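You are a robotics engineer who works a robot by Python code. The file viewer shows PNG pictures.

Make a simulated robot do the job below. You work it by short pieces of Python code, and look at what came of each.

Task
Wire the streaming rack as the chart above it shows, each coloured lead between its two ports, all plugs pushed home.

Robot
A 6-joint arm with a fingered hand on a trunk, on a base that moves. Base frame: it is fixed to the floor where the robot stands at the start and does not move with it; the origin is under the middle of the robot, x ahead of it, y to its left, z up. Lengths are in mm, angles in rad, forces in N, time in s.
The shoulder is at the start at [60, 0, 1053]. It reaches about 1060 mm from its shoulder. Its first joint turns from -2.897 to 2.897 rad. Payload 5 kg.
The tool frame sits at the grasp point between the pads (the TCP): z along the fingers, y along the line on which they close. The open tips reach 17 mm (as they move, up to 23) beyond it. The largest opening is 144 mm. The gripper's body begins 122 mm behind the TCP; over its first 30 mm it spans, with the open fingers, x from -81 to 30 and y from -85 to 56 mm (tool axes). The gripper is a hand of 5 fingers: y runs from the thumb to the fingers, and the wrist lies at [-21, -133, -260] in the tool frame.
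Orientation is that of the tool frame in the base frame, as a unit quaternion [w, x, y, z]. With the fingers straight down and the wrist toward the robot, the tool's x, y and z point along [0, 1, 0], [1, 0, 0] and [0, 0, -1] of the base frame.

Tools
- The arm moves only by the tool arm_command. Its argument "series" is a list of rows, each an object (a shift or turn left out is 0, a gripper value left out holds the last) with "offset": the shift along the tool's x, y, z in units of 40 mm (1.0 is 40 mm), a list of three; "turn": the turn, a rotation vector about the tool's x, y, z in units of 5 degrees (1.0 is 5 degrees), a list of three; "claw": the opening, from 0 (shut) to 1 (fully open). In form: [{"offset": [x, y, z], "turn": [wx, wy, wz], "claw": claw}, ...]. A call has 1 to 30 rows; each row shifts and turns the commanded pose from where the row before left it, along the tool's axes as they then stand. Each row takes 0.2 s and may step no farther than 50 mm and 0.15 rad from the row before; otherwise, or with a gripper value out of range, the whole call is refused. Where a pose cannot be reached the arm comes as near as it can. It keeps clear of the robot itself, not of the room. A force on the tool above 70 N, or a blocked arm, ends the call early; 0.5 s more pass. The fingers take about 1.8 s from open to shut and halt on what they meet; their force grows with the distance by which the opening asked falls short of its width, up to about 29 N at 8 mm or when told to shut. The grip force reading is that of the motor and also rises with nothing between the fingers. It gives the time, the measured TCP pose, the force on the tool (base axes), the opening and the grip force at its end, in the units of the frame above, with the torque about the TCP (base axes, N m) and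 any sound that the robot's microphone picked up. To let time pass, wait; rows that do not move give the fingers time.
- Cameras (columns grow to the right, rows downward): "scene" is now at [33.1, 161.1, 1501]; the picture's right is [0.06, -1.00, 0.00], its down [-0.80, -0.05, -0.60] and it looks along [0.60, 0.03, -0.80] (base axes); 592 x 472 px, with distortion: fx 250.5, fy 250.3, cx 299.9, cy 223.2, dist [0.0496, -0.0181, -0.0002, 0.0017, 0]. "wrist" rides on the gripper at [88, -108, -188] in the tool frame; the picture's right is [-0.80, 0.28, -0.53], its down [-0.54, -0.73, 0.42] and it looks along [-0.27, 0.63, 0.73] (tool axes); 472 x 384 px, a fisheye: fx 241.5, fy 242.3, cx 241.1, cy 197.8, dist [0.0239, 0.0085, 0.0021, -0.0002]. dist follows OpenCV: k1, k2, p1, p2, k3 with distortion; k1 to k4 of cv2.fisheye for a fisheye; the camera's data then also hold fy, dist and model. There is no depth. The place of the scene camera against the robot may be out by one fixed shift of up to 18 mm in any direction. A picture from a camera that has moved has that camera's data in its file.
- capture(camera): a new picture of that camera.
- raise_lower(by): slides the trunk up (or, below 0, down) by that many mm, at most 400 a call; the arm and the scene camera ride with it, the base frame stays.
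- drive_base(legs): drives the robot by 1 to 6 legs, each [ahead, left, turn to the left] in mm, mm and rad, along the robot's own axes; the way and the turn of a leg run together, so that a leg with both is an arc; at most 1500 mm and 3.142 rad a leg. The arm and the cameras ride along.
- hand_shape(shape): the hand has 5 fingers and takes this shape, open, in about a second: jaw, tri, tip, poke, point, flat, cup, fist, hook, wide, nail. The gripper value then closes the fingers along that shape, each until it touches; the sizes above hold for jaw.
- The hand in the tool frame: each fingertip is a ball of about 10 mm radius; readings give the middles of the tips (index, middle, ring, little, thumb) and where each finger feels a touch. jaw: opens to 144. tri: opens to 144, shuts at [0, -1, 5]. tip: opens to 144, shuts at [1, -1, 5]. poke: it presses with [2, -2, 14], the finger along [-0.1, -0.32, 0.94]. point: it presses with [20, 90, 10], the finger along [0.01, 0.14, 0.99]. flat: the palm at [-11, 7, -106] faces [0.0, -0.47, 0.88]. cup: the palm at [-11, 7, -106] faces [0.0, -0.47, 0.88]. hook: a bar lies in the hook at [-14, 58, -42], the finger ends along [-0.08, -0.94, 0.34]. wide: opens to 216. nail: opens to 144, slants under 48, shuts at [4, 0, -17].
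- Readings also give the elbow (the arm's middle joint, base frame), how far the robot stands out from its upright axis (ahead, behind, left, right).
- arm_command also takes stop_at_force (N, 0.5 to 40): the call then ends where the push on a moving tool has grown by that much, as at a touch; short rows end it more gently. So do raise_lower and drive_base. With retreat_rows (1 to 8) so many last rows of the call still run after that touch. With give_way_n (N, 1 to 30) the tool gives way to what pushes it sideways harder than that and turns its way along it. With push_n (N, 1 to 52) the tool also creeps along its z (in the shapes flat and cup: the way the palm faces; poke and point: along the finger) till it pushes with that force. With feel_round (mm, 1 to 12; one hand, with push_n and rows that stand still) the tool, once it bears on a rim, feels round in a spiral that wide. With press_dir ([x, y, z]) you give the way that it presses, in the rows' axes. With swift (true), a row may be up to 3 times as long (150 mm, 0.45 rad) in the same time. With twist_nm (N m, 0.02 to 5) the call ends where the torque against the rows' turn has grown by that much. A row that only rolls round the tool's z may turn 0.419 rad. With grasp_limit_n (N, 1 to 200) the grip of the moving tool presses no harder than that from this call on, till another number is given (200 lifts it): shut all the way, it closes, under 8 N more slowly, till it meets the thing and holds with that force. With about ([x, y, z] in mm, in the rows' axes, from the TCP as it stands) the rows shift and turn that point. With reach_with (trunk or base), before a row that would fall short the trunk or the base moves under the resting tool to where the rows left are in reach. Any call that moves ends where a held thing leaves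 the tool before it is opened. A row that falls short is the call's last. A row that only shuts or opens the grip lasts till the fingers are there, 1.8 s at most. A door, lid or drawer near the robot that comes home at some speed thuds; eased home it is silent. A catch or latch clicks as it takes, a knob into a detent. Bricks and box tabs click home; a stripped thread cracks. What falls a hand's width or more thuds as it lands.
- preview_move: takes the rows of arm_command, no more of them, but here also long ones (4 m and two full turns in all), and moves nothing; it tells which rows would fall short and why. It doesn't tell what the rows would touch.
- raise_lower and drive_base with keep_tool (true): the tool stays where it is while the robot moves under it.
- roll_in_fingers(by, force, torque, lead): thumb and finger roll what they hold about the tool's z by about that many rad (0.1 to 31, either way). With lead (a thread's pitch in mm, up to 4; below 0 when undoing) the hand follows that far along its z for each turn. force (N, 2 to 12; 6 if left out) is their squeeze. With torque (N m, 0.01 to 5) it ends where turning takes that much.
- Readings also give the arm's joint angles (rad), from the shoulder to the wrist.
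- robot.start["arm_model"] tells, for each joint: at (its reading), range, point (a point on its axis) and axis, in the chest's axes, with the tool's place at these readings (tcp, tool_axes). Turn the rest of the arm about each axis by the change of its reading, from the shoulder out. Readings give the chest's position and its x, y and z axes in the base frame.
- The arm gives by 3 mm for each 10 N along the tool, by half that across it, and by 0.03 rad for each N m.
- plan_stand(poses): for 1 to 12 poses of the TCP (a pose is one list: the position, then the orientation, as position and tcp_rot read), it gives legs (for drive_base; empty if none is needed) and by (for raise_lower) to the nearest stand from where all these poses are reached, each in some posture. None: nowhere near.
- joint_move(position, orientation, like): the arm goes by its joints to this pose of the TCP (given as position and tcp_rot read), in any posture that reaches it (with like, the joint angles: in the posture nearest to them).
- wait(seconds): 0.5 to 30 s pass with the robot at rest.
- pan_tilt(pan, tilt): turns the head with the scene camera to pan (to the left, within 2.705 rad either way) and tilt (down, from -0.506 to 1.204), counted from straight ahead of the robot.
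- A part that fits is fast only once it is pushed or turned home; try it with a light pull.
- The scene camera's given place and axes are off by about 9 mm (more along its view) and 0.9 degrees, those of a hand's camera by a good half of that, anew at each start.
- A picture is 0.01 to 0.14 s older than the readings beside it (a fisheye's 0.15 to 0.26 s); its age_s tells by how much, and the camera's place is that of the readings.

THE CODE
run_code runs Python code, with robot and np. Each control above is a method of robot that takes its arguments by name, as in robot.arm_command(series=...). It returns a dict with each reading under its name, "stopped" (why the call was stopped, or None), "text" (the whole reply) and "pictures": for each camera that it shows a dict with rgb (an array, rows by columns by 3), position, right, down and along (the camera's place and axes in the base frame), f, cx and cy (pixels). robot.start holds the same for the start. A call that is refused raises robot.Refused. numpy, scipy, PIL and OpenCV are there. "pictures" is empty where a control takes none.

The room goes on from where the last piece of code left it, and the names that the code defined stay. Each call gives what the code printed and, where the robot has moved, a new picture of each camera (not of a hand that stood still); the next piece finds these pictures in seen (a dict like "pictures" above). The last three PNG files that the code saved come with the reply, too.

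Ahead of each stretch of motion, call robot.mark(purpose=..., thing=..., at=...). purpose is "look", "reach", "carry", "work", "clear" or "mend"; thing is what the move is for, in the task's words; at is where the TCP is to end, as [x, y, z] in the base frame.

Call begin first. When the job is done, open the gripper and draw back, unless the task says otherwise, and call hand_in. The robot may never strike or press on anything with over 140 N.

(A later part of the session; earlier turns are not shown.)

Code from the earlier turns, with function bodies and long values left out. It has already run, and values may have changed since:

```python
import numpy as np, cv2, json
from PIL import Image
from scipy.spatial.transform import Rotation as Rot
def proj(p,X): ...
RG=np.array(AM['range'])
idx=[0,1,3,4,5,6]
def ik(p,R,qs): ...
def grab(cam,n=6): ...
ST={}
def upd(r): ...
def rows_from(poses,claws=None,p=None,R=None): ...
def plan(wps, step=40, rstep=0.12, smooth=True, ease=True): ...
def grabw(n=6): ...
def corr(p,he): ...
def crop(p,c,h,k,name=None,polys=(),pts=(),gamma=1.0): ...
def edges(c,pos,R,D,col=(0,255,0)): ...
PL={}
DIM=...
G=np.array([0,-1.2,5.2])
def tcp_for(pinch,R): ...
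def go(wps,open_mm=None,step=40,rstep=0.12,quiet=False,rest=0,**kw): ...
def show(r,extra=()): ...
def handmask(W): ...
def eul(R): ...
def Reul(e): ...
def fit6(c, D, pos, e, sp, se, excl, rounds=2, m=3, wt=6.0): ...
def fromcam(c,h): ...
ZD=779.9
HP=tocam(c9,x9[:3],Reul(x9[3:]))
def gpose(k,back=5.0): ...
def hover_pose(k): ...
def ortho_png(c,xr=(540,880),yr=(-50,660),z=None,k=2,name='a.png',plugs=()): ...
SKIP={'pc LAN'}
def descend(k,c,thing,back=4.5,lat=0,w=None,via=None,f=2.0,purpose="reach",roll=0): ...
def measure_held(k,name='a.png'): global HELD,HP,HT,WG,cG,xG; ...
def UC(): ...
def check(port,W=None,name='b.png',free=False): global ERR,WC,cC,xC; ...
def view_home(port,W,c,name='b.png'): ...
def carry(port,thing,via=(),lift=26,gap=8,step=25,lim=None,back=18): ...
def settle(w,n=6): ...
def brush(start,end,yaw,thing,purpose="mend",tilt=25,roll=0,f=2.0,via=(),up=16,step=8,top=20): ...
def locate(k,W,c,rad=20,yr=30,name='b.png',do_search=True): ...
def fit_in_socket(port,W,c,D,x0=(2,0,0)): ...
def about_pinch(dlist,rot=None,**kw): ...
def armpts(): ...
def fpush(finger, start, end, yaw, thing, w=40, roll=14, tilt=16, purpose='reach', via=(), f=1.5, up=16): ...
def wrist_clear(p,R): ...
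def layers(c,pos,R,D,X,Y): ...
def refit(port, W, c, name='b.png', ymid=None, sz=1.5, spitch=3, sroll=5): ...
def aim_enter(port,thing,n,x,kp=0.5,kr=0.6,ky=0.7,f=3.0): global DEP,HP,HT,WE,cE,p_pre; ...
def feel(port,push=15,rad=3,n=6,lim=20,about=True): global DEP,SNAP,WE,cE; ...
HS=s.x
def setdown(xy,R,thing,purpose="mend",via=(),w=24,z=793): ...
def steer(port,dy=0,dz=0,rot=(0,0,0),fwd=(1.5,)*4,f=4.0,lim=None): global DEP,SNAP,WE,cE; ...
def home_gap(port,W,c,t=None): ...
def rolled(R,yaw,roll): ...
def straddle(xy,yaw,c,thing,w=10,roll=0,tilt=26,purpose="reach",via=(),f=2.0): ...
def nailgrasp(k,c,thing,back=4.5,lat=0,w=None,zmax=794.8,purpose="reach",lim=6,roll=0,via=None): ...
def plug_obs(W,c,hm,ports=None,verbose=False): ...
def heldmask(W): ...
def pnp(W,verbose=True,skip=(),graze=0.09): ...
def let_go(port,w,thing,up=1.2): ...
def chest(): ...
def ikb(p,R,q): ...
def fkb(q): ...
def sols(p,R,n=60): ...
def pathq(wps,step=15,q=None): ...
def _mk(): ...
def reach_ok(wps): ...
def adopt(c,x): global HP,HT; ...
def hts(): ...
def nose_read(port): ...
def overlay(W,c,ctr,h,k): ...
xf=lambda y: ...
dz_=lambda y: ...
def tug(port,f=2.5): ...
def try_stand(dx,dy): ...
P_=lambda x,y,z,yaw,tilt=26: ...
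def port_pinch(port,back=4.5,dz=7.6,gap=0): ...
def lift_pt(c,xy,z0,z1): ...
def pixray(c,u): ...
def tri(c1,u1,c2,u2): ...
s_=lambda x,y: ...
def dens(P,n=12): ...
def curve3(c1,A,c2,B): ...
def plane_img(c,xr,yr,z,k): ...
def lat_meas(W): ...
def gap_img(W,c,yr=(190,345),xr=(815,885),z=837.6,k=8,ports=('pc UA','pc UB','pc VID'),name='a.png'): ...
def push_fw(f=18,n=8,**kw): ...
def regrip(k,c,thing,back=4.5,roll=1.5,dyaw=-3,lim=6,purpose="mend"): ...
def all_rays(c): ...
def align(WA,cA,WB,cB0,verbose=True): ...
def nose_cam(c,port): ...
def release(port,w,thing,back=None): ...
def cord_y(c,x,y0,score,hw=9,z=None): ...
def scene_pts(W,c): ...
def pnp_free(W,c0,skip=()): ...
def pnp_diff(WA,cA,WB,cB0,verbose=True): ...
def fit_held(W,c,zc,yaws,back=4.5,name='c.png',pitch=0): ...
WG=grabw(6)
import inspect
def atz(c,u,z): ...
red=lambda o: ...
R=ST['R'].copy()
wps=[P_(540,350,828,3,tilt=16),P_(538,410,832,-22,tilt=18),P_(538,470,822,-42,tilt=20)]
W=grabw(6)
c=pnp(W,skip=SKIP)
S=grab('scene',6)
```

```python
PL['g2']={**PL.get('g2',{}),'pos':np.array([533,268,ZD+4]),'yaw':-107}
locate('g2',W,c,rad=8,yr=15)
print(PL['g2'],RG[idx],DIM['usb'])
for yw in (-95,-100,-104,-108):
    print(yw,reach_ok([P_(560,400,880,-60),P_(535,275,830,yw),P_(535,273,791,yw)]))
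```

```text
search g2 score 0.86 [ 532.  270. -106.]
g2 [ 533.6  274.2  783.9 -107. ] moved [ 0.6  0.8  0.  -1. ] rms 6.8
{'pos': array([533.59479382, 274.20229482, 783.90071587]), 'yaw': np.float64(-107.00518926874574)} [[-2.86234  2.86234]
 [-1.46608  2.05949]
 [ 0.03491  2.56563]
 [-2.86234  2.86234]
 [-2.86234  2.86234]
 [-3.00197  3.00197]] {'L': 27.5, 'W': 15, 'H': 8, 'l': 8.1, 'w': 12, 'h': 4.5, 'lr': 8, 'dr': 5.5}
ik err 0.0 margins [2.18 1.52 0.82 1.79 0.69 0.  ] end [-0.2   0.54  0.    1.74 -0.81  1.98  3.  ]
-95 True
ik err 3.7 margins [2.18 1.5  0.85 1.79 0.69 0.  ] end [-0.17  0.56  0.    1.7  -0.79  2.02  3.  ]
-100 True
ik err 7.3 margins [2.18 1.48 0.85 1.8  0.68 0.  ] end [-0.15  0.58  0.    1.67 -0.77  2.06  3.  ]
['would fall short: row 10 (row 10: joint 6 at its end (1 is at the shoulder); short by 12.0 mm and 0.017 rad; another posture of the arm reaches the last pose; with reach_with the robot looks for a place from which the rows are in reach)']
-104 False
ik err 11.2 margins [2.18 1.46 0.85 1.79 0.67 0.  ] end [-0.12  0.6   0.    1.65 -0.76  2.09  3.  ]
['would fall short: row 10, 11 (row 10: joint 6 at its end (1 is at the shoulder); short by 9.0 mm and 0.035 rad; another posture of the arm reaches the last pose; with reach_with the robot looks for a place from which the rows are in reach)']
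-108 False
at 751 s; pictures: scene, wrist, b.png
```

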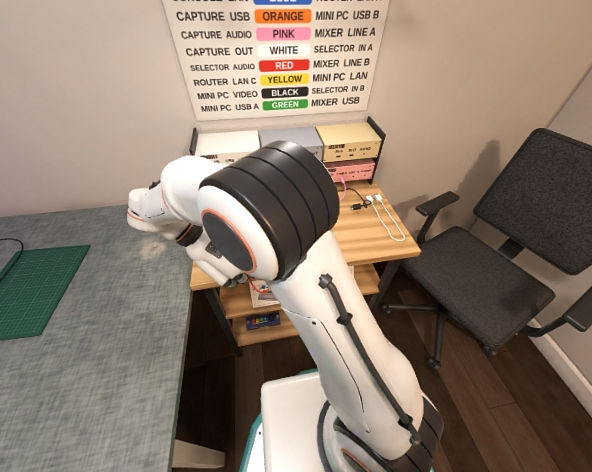

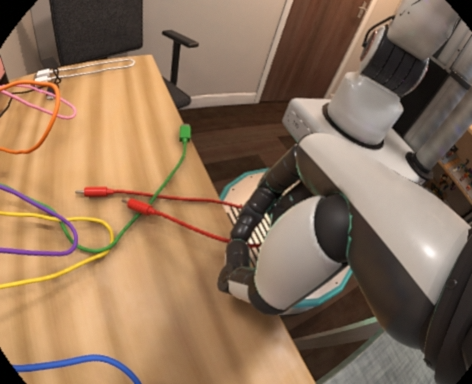

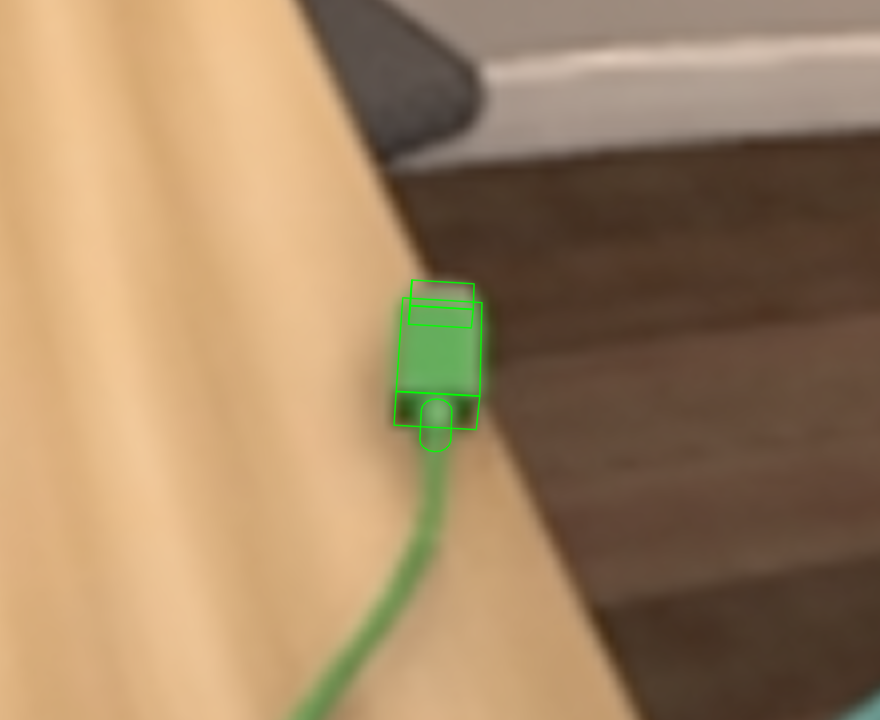

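```python
r=ST['r'];ch=np.array(r['chest position']);A=np.array(r['chest axes']).T;print(ch,A.round(2),r.get('trunk travel'),[l for l in r['text'].split('\n') if l.startswith(('stands','trunk'))])
def qfor(p,R,dch=(0,0,0),q=None):
    RGs=RG.copy();RG[idx[-1]]=[-4,4]
    try: q,e=ik(A.T@(p-ch-np.array(dch)),A.T@R,np.array([-0.2,0.54,0,1.74,-0.81,1.98,2.95]) if q is None else np.array(q))
    finally: RG[:]=RGs
    return q.round(2),round(e,1)
p,R=P_(535,277,791,-107)
for d in [(0,0,0),(0,0,100),(0,0,-100),(0,0,-200),(0,60,0),(-100,0,0),(100,0,0)]: print(d,qfor(p,R,d))
```

```text
[ 78.9 275.6 953.2] [[ 1. -0.  0.]
 [ 0.  1.  0.]
 [-0. -0.  1.]] None ['trunk travel left (down, up): [-362.0, 228.0]', 'stands out: [575.0, 319.0, 419.0, 319.0]']
(0, 0, 0) (array([-0.15,  0.58,  0.  ,  1.68, -0.73,  2.03,  3.08]), np.float64(0.0))
(0, 0, 100) (array([-0.15,  0.75,  0.  ,  1.68, -0.61,  1.78,  3.22]), np.float64(0.0))
(0, 0, -100) (array([-0.15,  0.44,  0.  ,  1.62, -0.93,  2.35,  2.87]), np.float64(0.0))
(0, 0, -200) (array([-0.15,  0.36,  0.  ,  1.49, -1.36,  2.86,  2.44]), np.float64(1.5))
(0, 60, 0) (array([-0.04,  0.56,  0.  ,  1.7 , -0.79,  2.  ,  3.02]), np.float64(0.0))
(-100, 0, 0) (array([-0.12,  0.83,  0.  ,  1.24, -0.93,  2.32,  2.87]), np.float64(0.0))
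(100, 0, 0) (array([-0.18,  0.36,  0.  ,  2.03, -0.62,  1.84,  3.21]), np.float64(0.0))
at 751 s; pictures: none, as the robot has not moved
```

```python
def track(wps,dch,q0_):
    q=np.array(q0_,float);out=[]
    p0,R0_=wps[0]
    for (p1,R1) in wps[1:]:
        rv=Rot.from_matrix(R1@R0_.T).as_rotvec();n=max(int(np.linalg.norm(rv)/.04),int(np.linalg.norm(p1-p0)/20),1)
        for s in np.arange(1,n+1)/n:
            q,e=ik(A.T@(p0+(p1-p0)*s-ch-np.array(dch)),A.T@(Rot.from_rotvec(rv*s).as_matrix()@R0_),q);out.append(np.r_[q,e])
        p0,R0_=p1,R1
    return np.array(out)
qq=[-0.32,-0.01,0,1.99,-1.26,1.53,2.1]
for d in [(0,0,0),(0,0,-80),(0,0,-140),(-100,0,0),(0,0,100)]:
    o=track([P_(836,270,935,0),P_(700,150,880,0),P_(755,70,830,0),P_(755,70,830,90)],d,qq)
    print(d,'k2 turn: min|q5| %.2f'%abs(o[:,5]).min(),'max dq4 %.2f'%abs(np.diff(o[:,4])[2:]).max(),'end',o[-1].round(2))
    for nm,ps in [('mxUSB',P_(850,158,840,-2)),('selAUD',P_(855,38,935,-2)),('w2',P_(787,-20,791,0)),('redA',P_(640,360,791,-20)),('front',P_(590,430,791,-60))]:
        o=track([P_(836,270,935,0),ps],d,qq);print('   ',nm,o[-1].round(2))
```

```text
(0, 0, 0) k2 turn: min|q5| 0.08 max dq4 0.51 end [ 0.61  0.57  0.    1.58  0.69  1.02 -1.33  0.  ]
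    mxUSB [-0.03  0.56  0.    1.58 -1.22  1.02  2.11  0.  ]
    selAUD [ 0.17  0.49  0.    1.43 -1.07  1.01  1.75  0.  ]
    w2 [ 0.31  0.52  0.    1.77 -1.33  0.62  2.21  0.  ]
    redA [-0.53  0.41  0.    1.94 -1.18  1.46  2.62  0.  ]
    front [-0.58  0.66  0.    1.54 -0.99  2.02  2.77  0.  ]
(0, 0, -80) k2 turn: min|q5| 0.30 max dq4 0.15 end [ 0.61  0.48  0.    1.51  0.56  1.14 -1.21  0.  ]
    mxUSB [-0.03  0.47  0.    1.5  -1.16  1.14  1.91  0.  ]
    selAUD [ 0.17  0.45  0.    1.29 -1.03  1.17  1.55  0.  ]
    w2 [ 0.31  0.41  0.    1.72 -1.13  0.71  1.93  0.  ]
    redA [-0.53  0.28  0.    1.9  -1.21  1.62  2.43  0.  ]
    front [-0.58  0.56  0.    1.49 -1.13  2.25  2.59  0.  ]
(0, 0, -140) k2 turn: min|q5| 0.46 max dq4 0.10 end [ 0.61  0.43  0.    1.43  0.46  1.25 -1.13  0.  ]
    mxUSB [-0.03  0.43  0.    1.41 -1.14  1.25  1.77  0.  ]
    selAUD [ 0.17  0.45  0.    1.14 -1.03  1.31  1.4   0.  ]
    w2 [ 0.31  0.34  0.    1.66 -1.03  0.81  1.73  0.  ]
    redA [-0.53  0.21  0.    1.83 -1.26  1.76  2.28  0.  ]
    front [-0.58  0.5   0.    1.43 -1.29  2.46  2.4   0.  ]
(-100, 0, 0) k2 turn: min|q5| 0.21 max dq4 0.20 end [ 0.53  0.81  0.    1.19  0.58  1.07 -1.13  0.  ]
    mxUSB [-0.02  0.85  0.    1.09 -1.16  1.16  1.87  0.  ]
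    selAUD [ 0.15  0.83  0.    0.88 -1.04  1.22  1.53  0.  ]
    w2 [ 0.26  0.76  0.    1.37 -1.15  0.75  1.95  0.  ]
    redA [-0.44  0.61  0.    1.62 -1.22  1.51  2.46  0.  ]
    front [-0.5   0.9   0.    1.12 -1.19  2.25  2.51  0.  ]
(0, 0, 100) k2 turn: min|q5| 0.03 max dq4 1.75 end [ 0.61  0.72  0.    1.61 -1.79 -0.91  2.11  0.  ]
    mxUSB [-0.03  0.71  0.    1.61 -1.33  0.9   2.36  0.  ]
    selAUD [ 0.17  0.6   0.    1.52 -1.18  0.86  2.01  0.  ]
    w2 [ 0.31  0.71  0.    1.76 -1.63  0.57  2.59  0.  ]
    redA [-0.53  0.62  0.    1.94 -1.18  1.28  2.84  0.  ]
    front [-0.58  0.83  0.    1.54 -0.88  1.8   2.94  0.  ]
at 751 s; pictures: none, as the robot has not moved
```

```python
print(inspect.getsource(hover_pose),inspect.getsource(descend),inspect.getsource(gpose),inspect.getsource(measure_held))
R=ST['R'].copy()
ph,Rh=hover_pose('g2');print(ph+Rh@G)
wps1=[(tcp_for([539,470,798],R),R)]
wps2=[(tcp_for([541,468,835],R),R),P_(545,400,900,-70),(ph+[0,0,110],Rh)]
if reach_ok(wps1+wps2):
    robot.mark(purpose="clear",thing="red lead",at=wps2[0][0].round().tolist())
    rows=rows_from(plan(wps1,10,.1))+[{'claw':14/144},{},{}]
    r=upd(robot.arm_command(series=rows));show(r)
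    robot.mark(purpose="reach",thing="green lead",at=ph.round().tolist())
    go(wps2,open_mm=22,step=30,rstep=.13)
    r=upd(robot.raise_lower(by=-110));show(r)
    WH=grabw(6);cH=pnp(WH,skip=SKIP)
    locate('g2',WH,cH,rad=20,yr=25)
    ortho_png(cH,(480,800),(200,540),z=ZD+3,k=3,name='a.png')
```

```text
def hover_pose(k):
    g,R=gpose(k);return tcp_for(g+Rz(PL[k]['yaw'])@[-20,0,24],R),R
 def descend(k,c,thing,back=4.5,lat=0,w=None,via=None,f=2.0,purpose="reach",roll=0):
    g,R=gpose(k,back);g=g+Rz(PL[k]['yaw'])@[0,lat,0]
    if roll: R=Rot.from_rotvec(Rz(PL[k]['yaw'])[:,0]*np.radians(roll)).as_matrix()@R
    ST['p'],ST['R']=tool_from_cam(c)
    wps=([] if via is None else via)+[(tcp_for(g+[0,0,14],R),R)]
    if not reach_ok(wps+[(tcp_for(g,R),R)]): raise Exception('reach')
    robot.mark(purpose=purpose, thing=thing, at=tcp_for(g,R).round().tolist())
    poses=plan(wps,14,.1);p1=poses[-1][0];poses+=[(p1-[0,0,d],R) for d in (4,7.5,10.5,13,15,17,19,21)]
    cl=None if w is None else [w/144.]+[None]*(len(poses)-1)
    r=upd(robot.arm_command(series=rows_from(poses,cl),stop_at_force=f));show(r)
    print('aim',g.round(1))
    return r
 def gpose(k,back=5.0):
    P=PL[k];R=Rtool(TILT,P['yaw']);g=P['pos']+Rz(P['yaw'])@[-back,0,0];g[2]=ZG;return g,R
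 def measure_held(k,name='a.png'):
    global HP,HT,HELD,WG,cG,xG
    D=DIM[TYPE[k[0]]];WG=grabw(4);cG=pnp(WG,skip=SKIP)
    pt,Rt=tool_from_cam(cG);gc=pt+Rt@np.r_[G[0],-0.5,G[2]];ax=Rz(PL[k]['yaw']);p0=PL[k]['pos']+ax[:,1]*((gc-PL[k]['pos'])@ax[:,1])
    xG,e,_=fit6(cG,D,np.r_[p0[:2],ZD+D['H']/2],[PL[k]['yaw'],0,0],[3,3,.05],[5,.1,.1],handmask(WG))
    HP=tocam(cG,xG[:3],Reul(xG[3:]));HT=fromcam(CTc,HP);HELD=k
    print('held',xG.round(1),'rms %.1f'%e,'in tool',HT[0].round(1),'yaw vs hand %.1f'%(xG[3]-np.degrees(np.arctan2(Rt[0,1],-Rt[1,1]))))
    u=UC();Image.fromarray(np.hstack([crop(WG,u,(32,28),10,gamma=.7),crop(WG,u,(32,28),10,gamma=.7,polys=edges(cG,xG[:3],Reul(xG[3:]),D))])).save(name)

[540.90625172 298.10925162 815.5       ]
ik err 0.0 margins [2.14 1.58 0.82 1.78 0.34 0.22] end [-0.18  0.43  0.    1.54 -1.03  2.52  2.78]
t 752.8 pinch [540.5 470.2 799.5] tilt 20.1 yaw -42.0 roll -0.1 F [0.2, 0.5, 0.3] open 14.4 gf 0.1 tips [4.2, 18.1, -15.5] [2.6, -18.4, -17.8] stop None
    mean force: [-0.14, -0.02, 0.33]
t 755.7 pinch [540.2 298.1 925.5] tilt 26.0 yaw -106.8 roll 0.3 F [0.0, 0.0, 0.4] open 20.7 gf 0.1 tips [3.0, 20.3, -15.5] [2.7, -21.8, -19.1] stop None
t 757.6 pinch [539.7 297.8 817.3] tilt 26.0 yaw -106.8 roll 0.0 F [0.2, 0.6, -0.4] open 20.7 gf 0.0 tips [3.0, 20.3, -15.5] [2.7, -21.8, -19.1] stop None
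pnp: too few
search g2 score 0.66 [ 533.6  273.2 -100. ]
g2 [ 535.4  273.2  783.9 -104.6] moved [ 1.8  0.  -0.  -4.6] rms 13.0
at 758 s; pictures: scene, wrist, b.png, a.png
```

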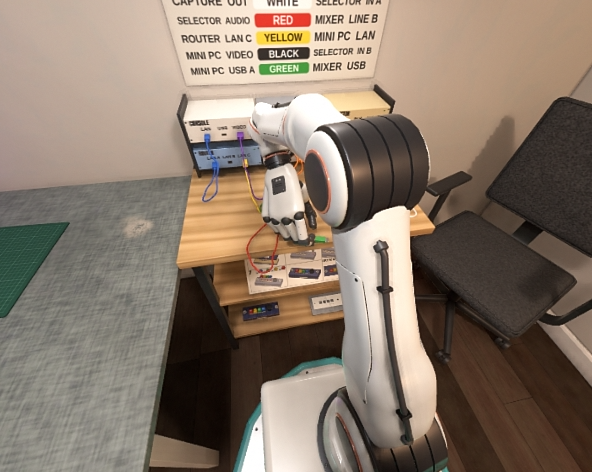

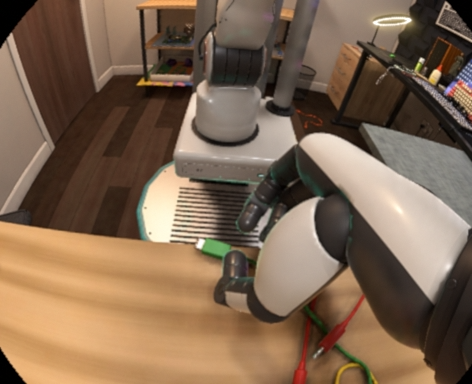

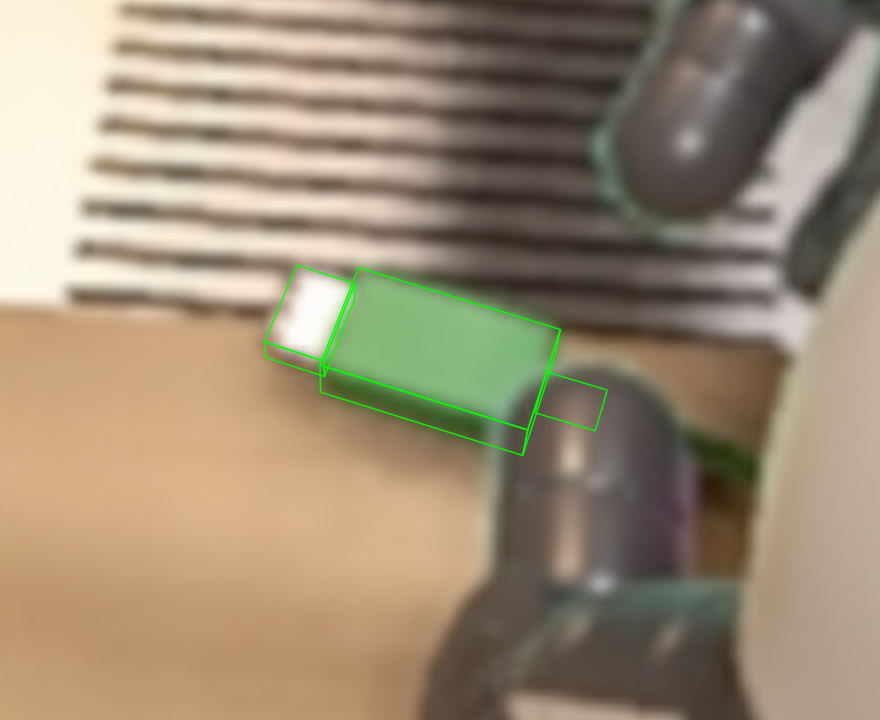

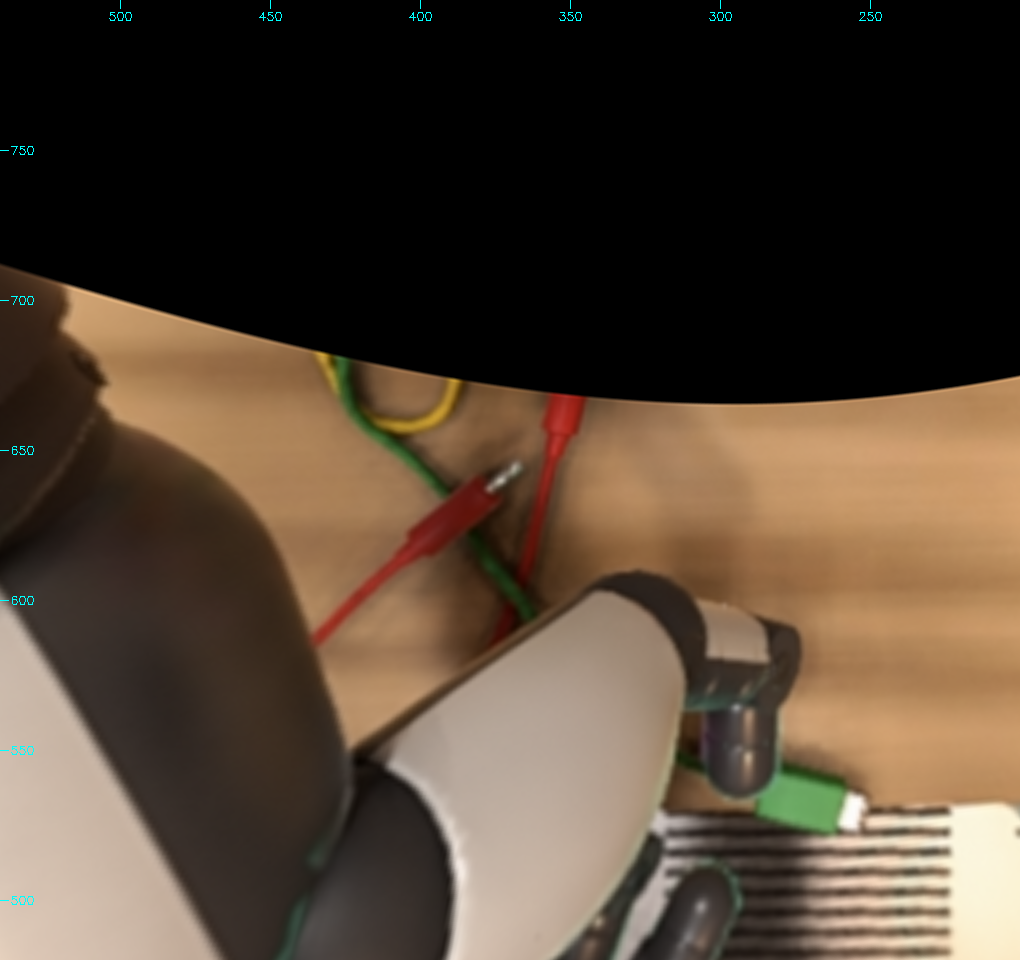

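```python
PL['g2']['yaw']=-106.5;PL['g2']['pos'][0]-=0.3
ok=nailgrasp('g2',cH,"green lead",back=4.2,w=22,roll=0.3);print(ok,hts())
```

```text
ik err 0.0 margins [2.71 1.63 0.96 1.9  0.48 0.15] end [-0.15  0.43  0.    1.61 -0.96  2.38  2.85]
t 760.2 pinch [534.2 277.7 791. ] tilt 25.9 yaw -106.7 roll -0.3 F [0.1, 0.7, 0.6] open 20.9 gf 0.0 tips [3.0, 20.3, -15.5] [2.7, -21.8, -19.1] stop stopped in row 9: the force on the tool changed by as much as was asked; the commanded pose now lies on the row's line, as far along as the tool got
    touch: [-, -, -, -, [-2.2, -13.9, -6.5]]
    stopped in row 9: the force on the tool changed by as much as was asked; the commanded pose now lies on the row's line, as far along as the tool got
aim [536.3 277.2 791.5]
   thumb [547.3 273.7 779.1]
t 762.6 pinch [533.1 277.6 790.7] tilt 26.0 yaw -106.7 roll -0.3 F [0.9, 1.9, 2.3] open 11.6 gf 5.8 tips [4.1, 15.4, -16.0] [3.8, -16.8, -17.8] stop None
    mean force: [0.2, 0.17, 4.0]
    torque: [0.02, -0.02, 0.01]
    touch: [[4.4, 8.5, -15.0], -, -, -, [1.7, -9.0, -14.9]]
   index [524.  278.  789.2]
   thumb [541.5 275.2 788. ]
pnp: too few
held [ 533.4  274.6  783.9 -102.    -0.    -0. ] rms 10.3 in tool [ 3.5  0.5 -9.1] yaw vs hand 4.7
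True [np.float64(15.4), np.float64(14.1)]
at 763 s; pictures: scene, wrist, c.png
```

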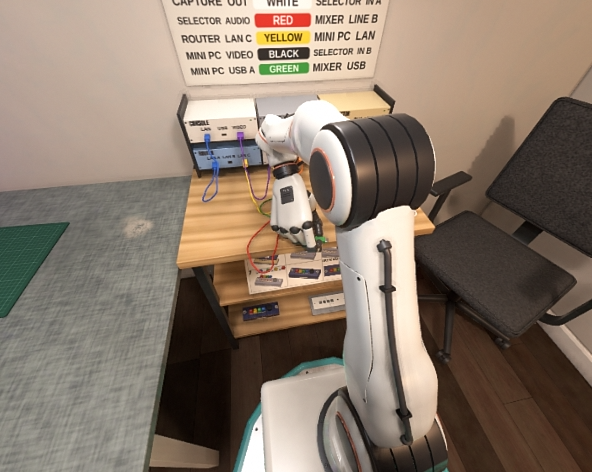

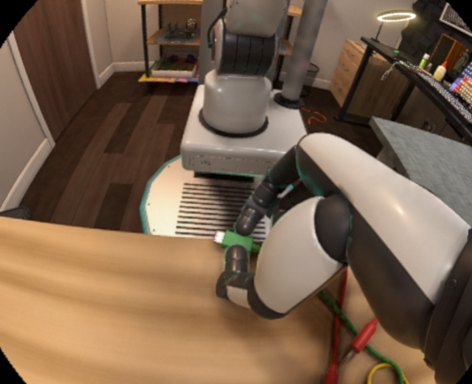

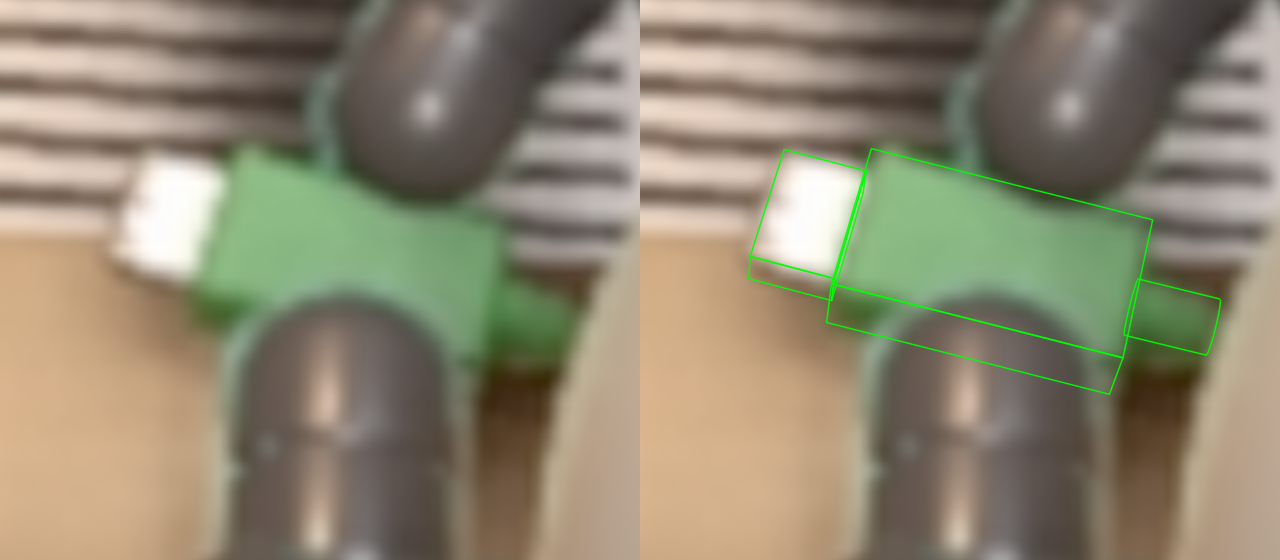

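```python
R=ST['R'].copy()
wps=[(tcp_for([536,277,818],R),R),P_(560,245,852,-104),P_(605,195,868,-92),P_(650,165,874,-72)]
if reach_ok(wps):
    robot.mark(purpose="carry",thing="green lead",at=wps[-1][0].round().tolist())
    go(wps,step=18,rstep=.1,rest=2,grasp_limit_n=7);print(hts())
W=grabw(6);c=pnp(W,skip=SKIP)
crop(W,(236,192),(236,192),2.6,'a.png')
S=grab('scene',6);crop(S,(280,195),(85,65),6.5,'c.png')
```

```text
ik err 0.0 margins [2.72 1.58 0.99 1.37 0.12 0.23] end [-0.08  0.46  0.    1.35 -1.46  2.43  2.11]
t 766.0 pinch [650.1 167.  873.7] tilt 25.8 yaw -72.0 roll -0.1 F [0.7, -0.3, -1.0] open 9.9 gf 3.0 tips [3.9, 15.9, -16.0] [4.4, -16.5, -17.1] stop None
    mean force: [0.32, 0.51, -0.36]
    touch: [[3.5, 7.7, -14.5], -, -, -, [2.4, -6.7, -14.3]]
[np.float64(14.6), np.float64(13.9)]
pnp: too few
at 766 s; pictures: scene, wrist, a.png, c.png
```

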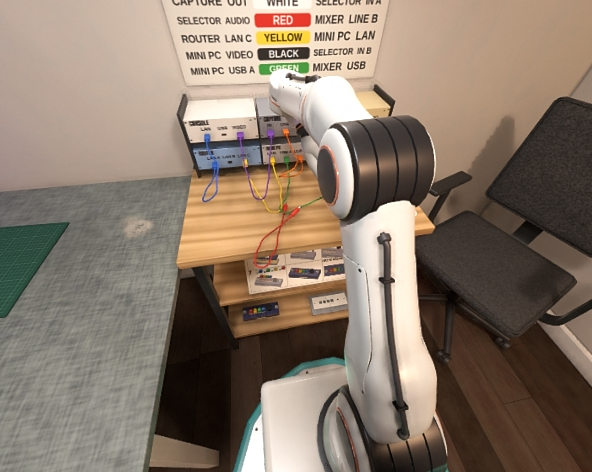

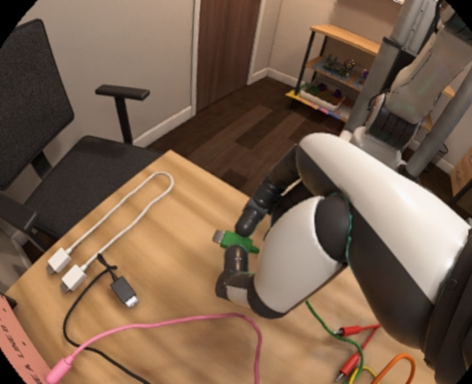

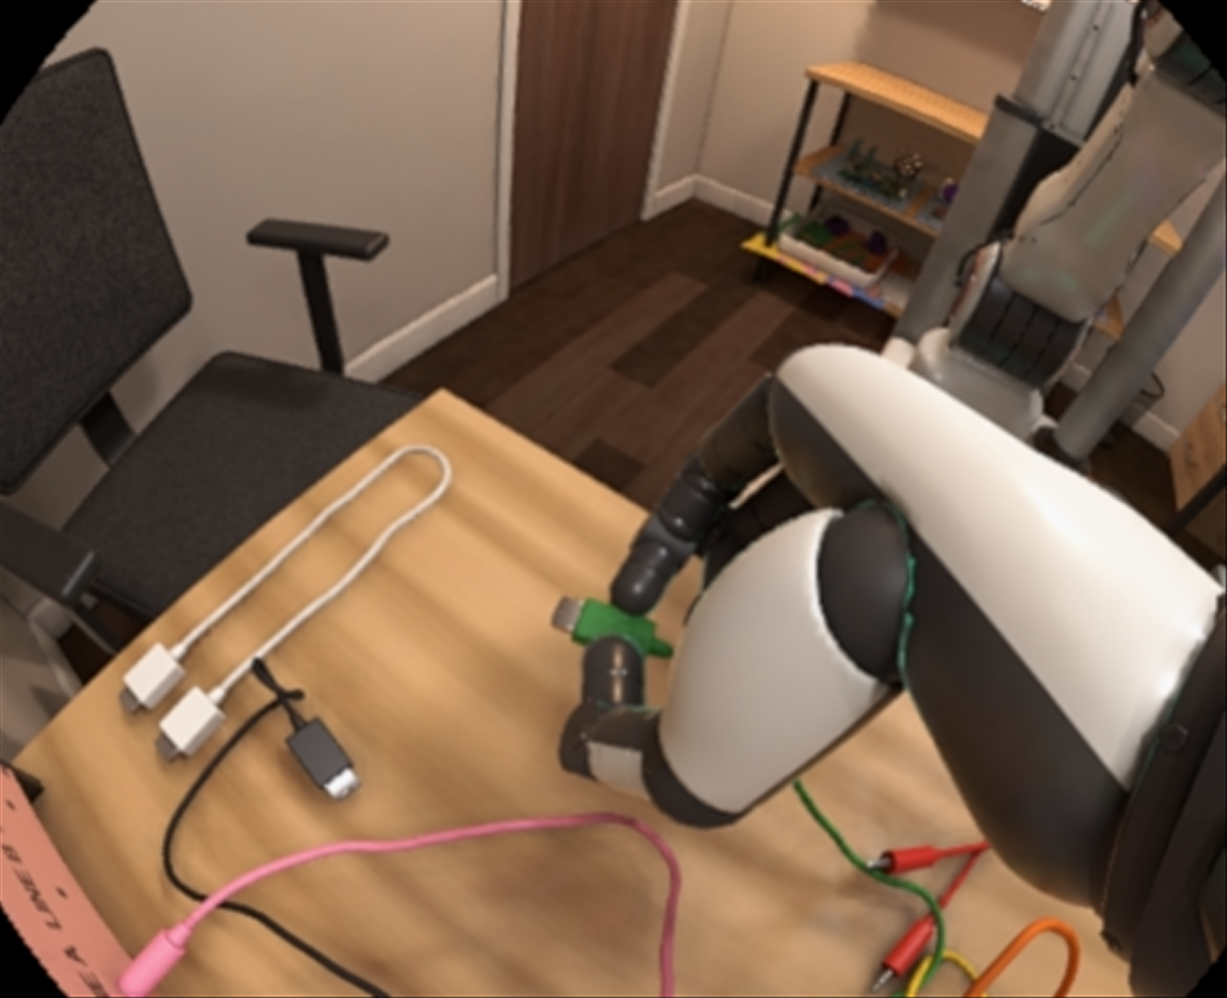

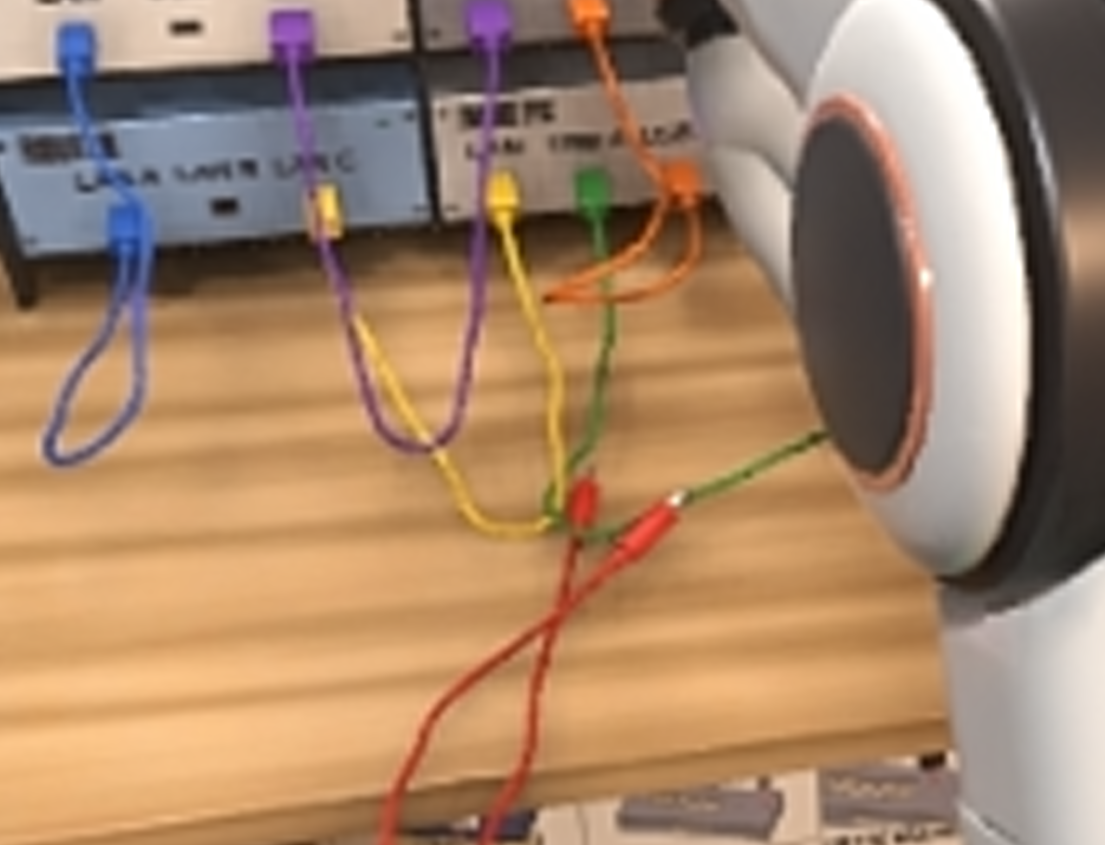

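```python
wps=[P_(695,150,876,-54),P_(745,150,874,-30),P_(772,156,870,-15)]
if reach_ok(wps):
    robot.mark(purpose="carry",thing="green lead",at=wps[-1][0].round().tolist())
    go(wps,open_mm=0,step=14,rstep=.1,rest=2,grasp_limit_n=7,stop_at_force=2.8);print(hts())
W=grabw(6);c=pnp(W,skip=SKIP)
crop(W,(236,232),(200,152),3,'a.png')
u=UC();Image.fromarray(np.hstack([crop(WG,u,(32,28),10,gamma=.7),crop(W,u,(32,28),10,gamma=.7)])).save('b.png')
S=grab('scene',6);crop(S,(280,195),(85,65),6.5,'c.png')
```

```text
ik err 0.0 margins [2.77 1.6  0.98 1.42 0.51 0.9 ] end [-0.07  0.31  0.    1.59 -1.23  1.44  1.94]
t 772.5 pinch [772.9 154.4 870.2] tilt 26.4 yaw -14.8 roll 0.3 F [-0.7, -0.3, -0.7] open 10.0 gf 2.7 tips [3.9, 15.9, -16.0] [3.4, -16.9, -17.0] stop None
    mean force: [0.18, 0.16, -0.08]
    touch: [[3.0, 7.4, -12.3], -, -, -, [1.7, -7.4, -14.5]]
[np.float64(12.4), np.float64(13.8)]
pnp n 12 shift px [ 0.48 -0.69] d [ 0.2  0.5 -0.2] [-0.9 -2.3  1.2] rms 0.16
at 776 s; pictures: scene, wrist, a.png, b.png, c.png
```

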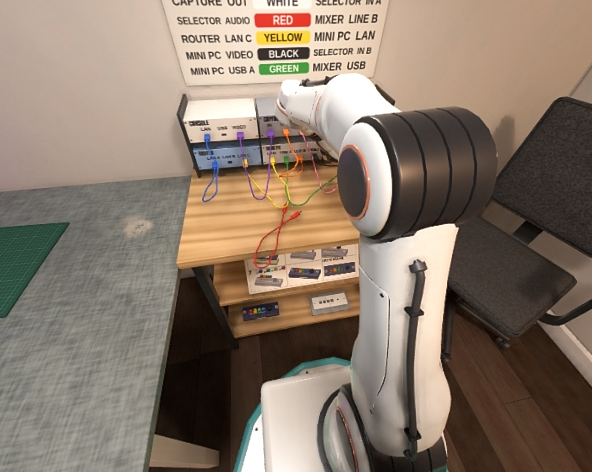

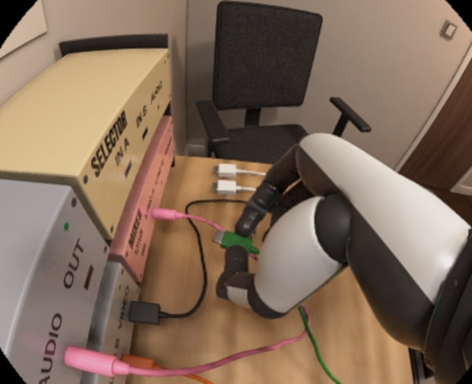

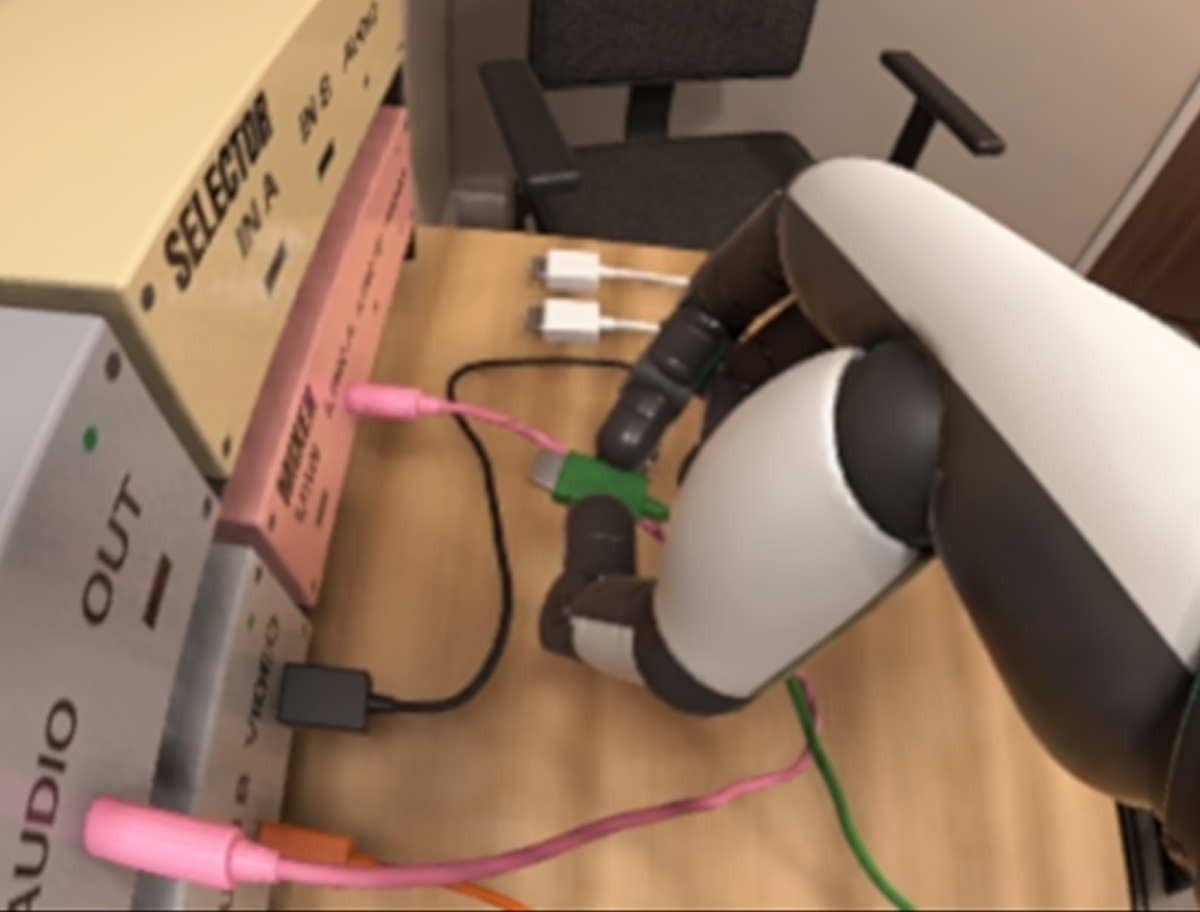

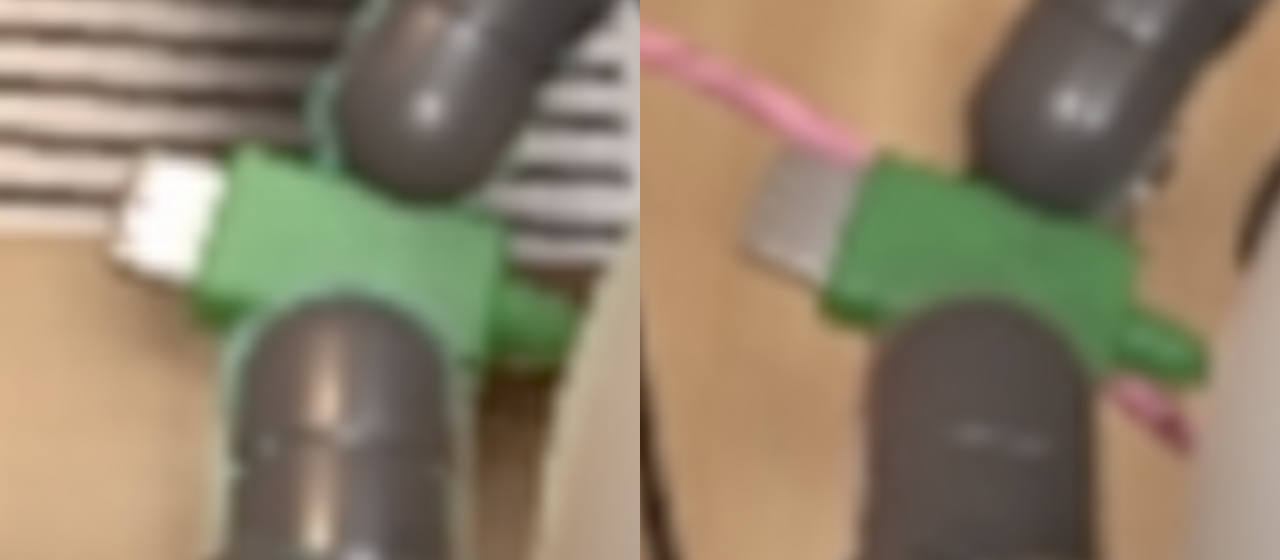

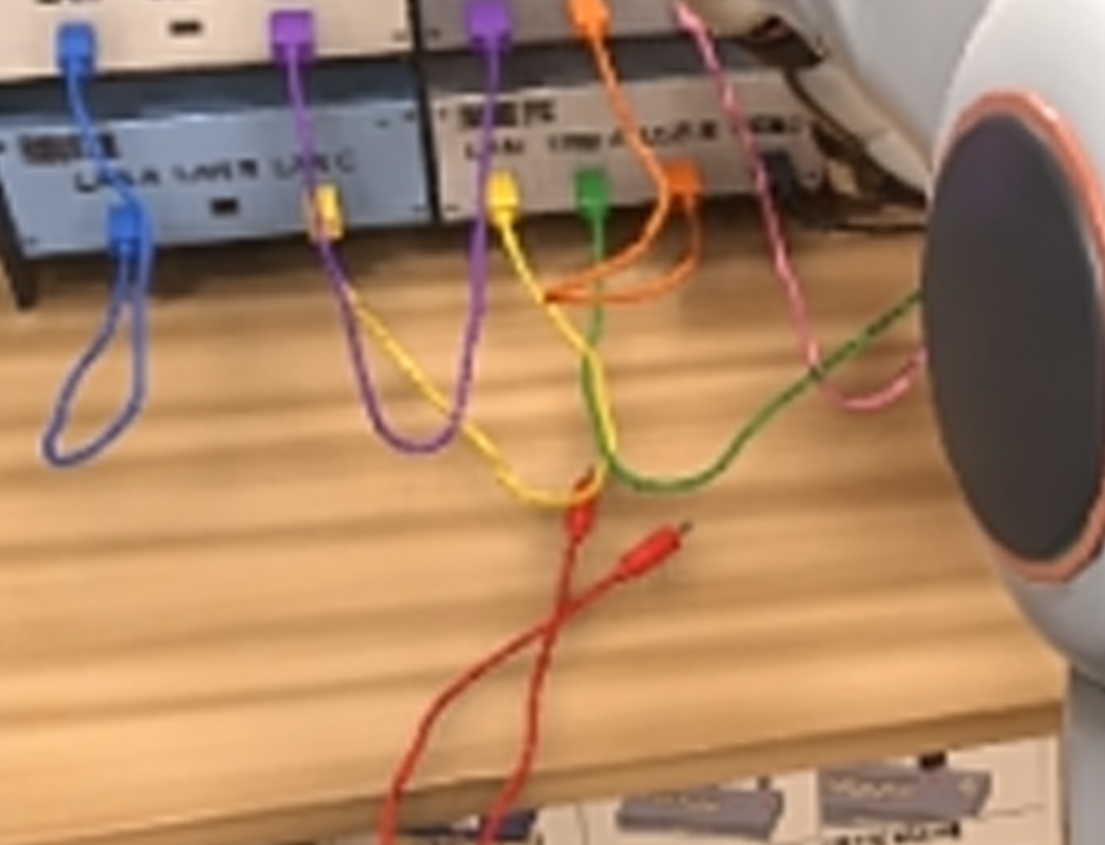

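```python
W=grabw(12);c=pnp(W,skip=SKIP);D=DIM['usb']
pp,Rp=fromcam(c,HP);e0=eul(Rp);print('rigid',pp.round(1),e0.round(1))
res=[]
for pit in (-10,0,10,20):
    x,e,_=fit6(c,D,pp,[e0[0],pit,e0[2]],[2,2,1],[4,12,6],handmask(W));res.append((e,x));print(pit,(x-np.r_[pp,e0]).round(1),round(e,1))
x=min(res,key=lambda a:a[0])[1]
u=UC()+[2,0]
Image.fromarray(np.vstack([np.hstack([crop(WG,u,(30,18),11,gamma=.7),crop(W,u,(30,18),11,gamma=.7)]),np.hstack([crop(W,u,(30,18),11,gamma=.7,polys=edges(c,pp,Rp,D)),crop(W,u,(30,18),11,gamma=.7,polys=edges(c,x[:3],Reul(x[3:]),D))])])).save('a.png')
print(ST['r']['text'])
```

```text
pnp n 12 shift px [ 0.46 -0.73] d [ 0.2  0.5 -0.1] [-0.9 -2.3  1.1] rms 0.16
rigid [777.5 152.4 863.5] [-10.1   0.2  -0.5]
-10 [ 1.3  1.  -0.4 -0.1 12.1 -7.9] 5.9
0 [ 1.3  1.  -0.4 -0.  12.2 -7.8] 5.9
10 [ 1.2  1.2 -0.1  1.  14.2 -7.6] 6.0
20 [ 1.2  1.2 -0.3  0.9 14.2 -7.5] 6.0
time: 772.5
position: [777.6, 152.7, 853.4]
tcp_rot: [0.032, 0.966, -0.125, 0.226]
contact_force: [-0.7, -0.3, -0.7]
mean force: [0.18, 0.16, -0.08]
torque: [-0.02, 0.0, -0.02]
opening: 10.0
grasp_force: 2.7
shape: nail
fingertips: [[3.9, 15.9, -16.0], [-12.2, -4.6, -77.4], [-36.4, -7.6, -87.9], [-52.7, -9.7, -94.6], [3.4, -16.9, -17.0]]
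touch: [[3.0, 7.4, -12.3], -, -, -, [1.7, -7.4, -14.5]]
joint angles: [-0.07, 0.302, 0.0, 1.588, -1.234, 1.429, 1.941]
elbow: [283.4, 285.7, 1169.2]
joints allow a turn about the tool's z of: [2.094, -1.396]
trunk travel left (down, up): [-253.0, 337.0]
robot x, y, heading: [76.3, 273.3, 0.001]
stands out: [736.0, 319.0, 319.0, 319.0]
chest position: [78.7, 275.9, 844.0]
chest axes: [[1.0, 0.0046, -0.0011], [-0.0046, 1.0, -0.0004], [0.0011, 0.0004, 1.0]]
head pan, tilt: [-0.178, 0.798]
at 776 s; pictures: a.png
```

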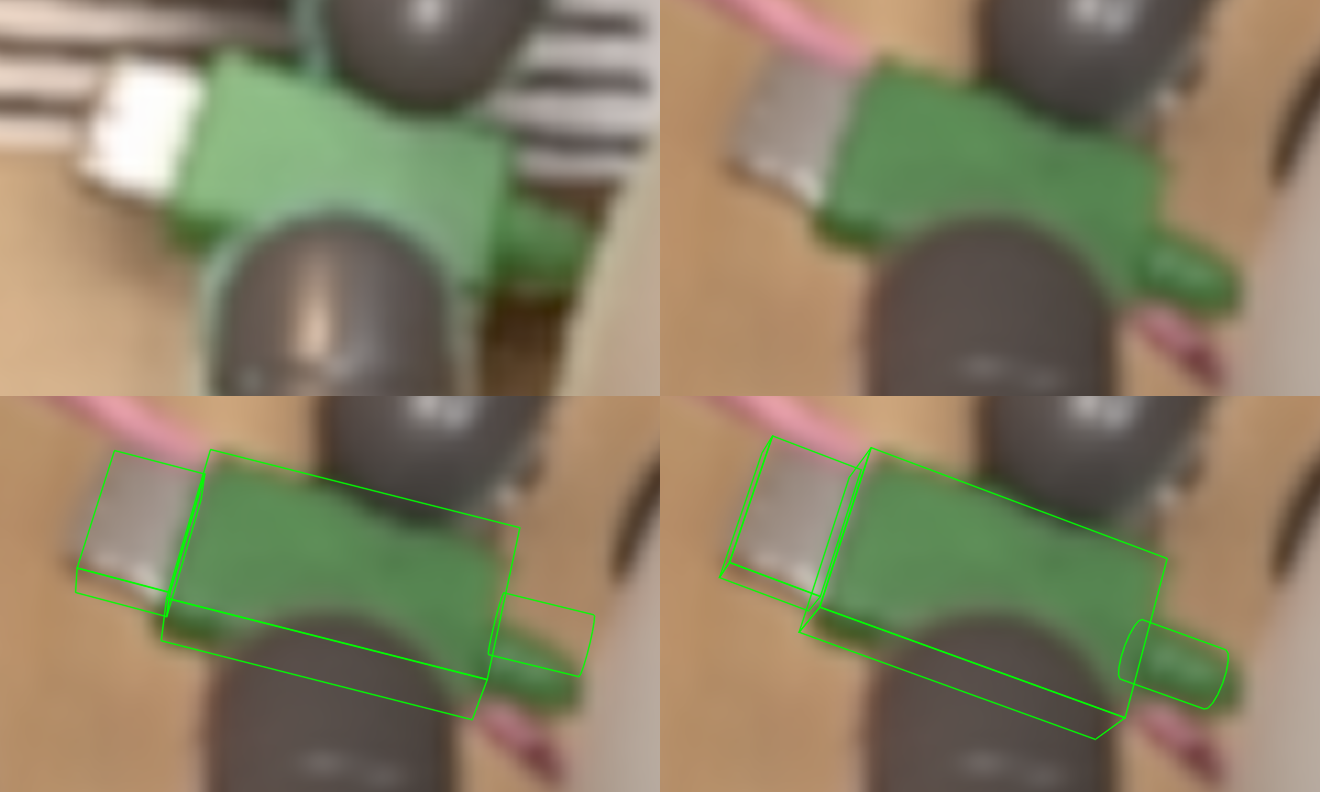

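```python
crop(W,(256,250),(22,22),22,'a.png',gamma=.8)
crop(W,(270,280),(70,70),7,'b.png',gamma=.8)
S=grab('scene',10);crop(S,(325,175),(30,30),15,'c.png',gamma=.8)
cS=corr(S,HS)
print(proj(cS,np.array([[772,154,863],[750,158,858],[720,200,830]])).round(1))
print('cross',tri(c,(36+812/3,80+745/3),cS,(195+815/6.5,130+375/6.5)))
```

```text
[[342.2 161.1]
 [342.7 166.4]
 [331.  180.8]]
cross (array([700., 231., 823.]), np.float64(11.9))
at 776 s; pictures: a.png, b.png, c.png
```

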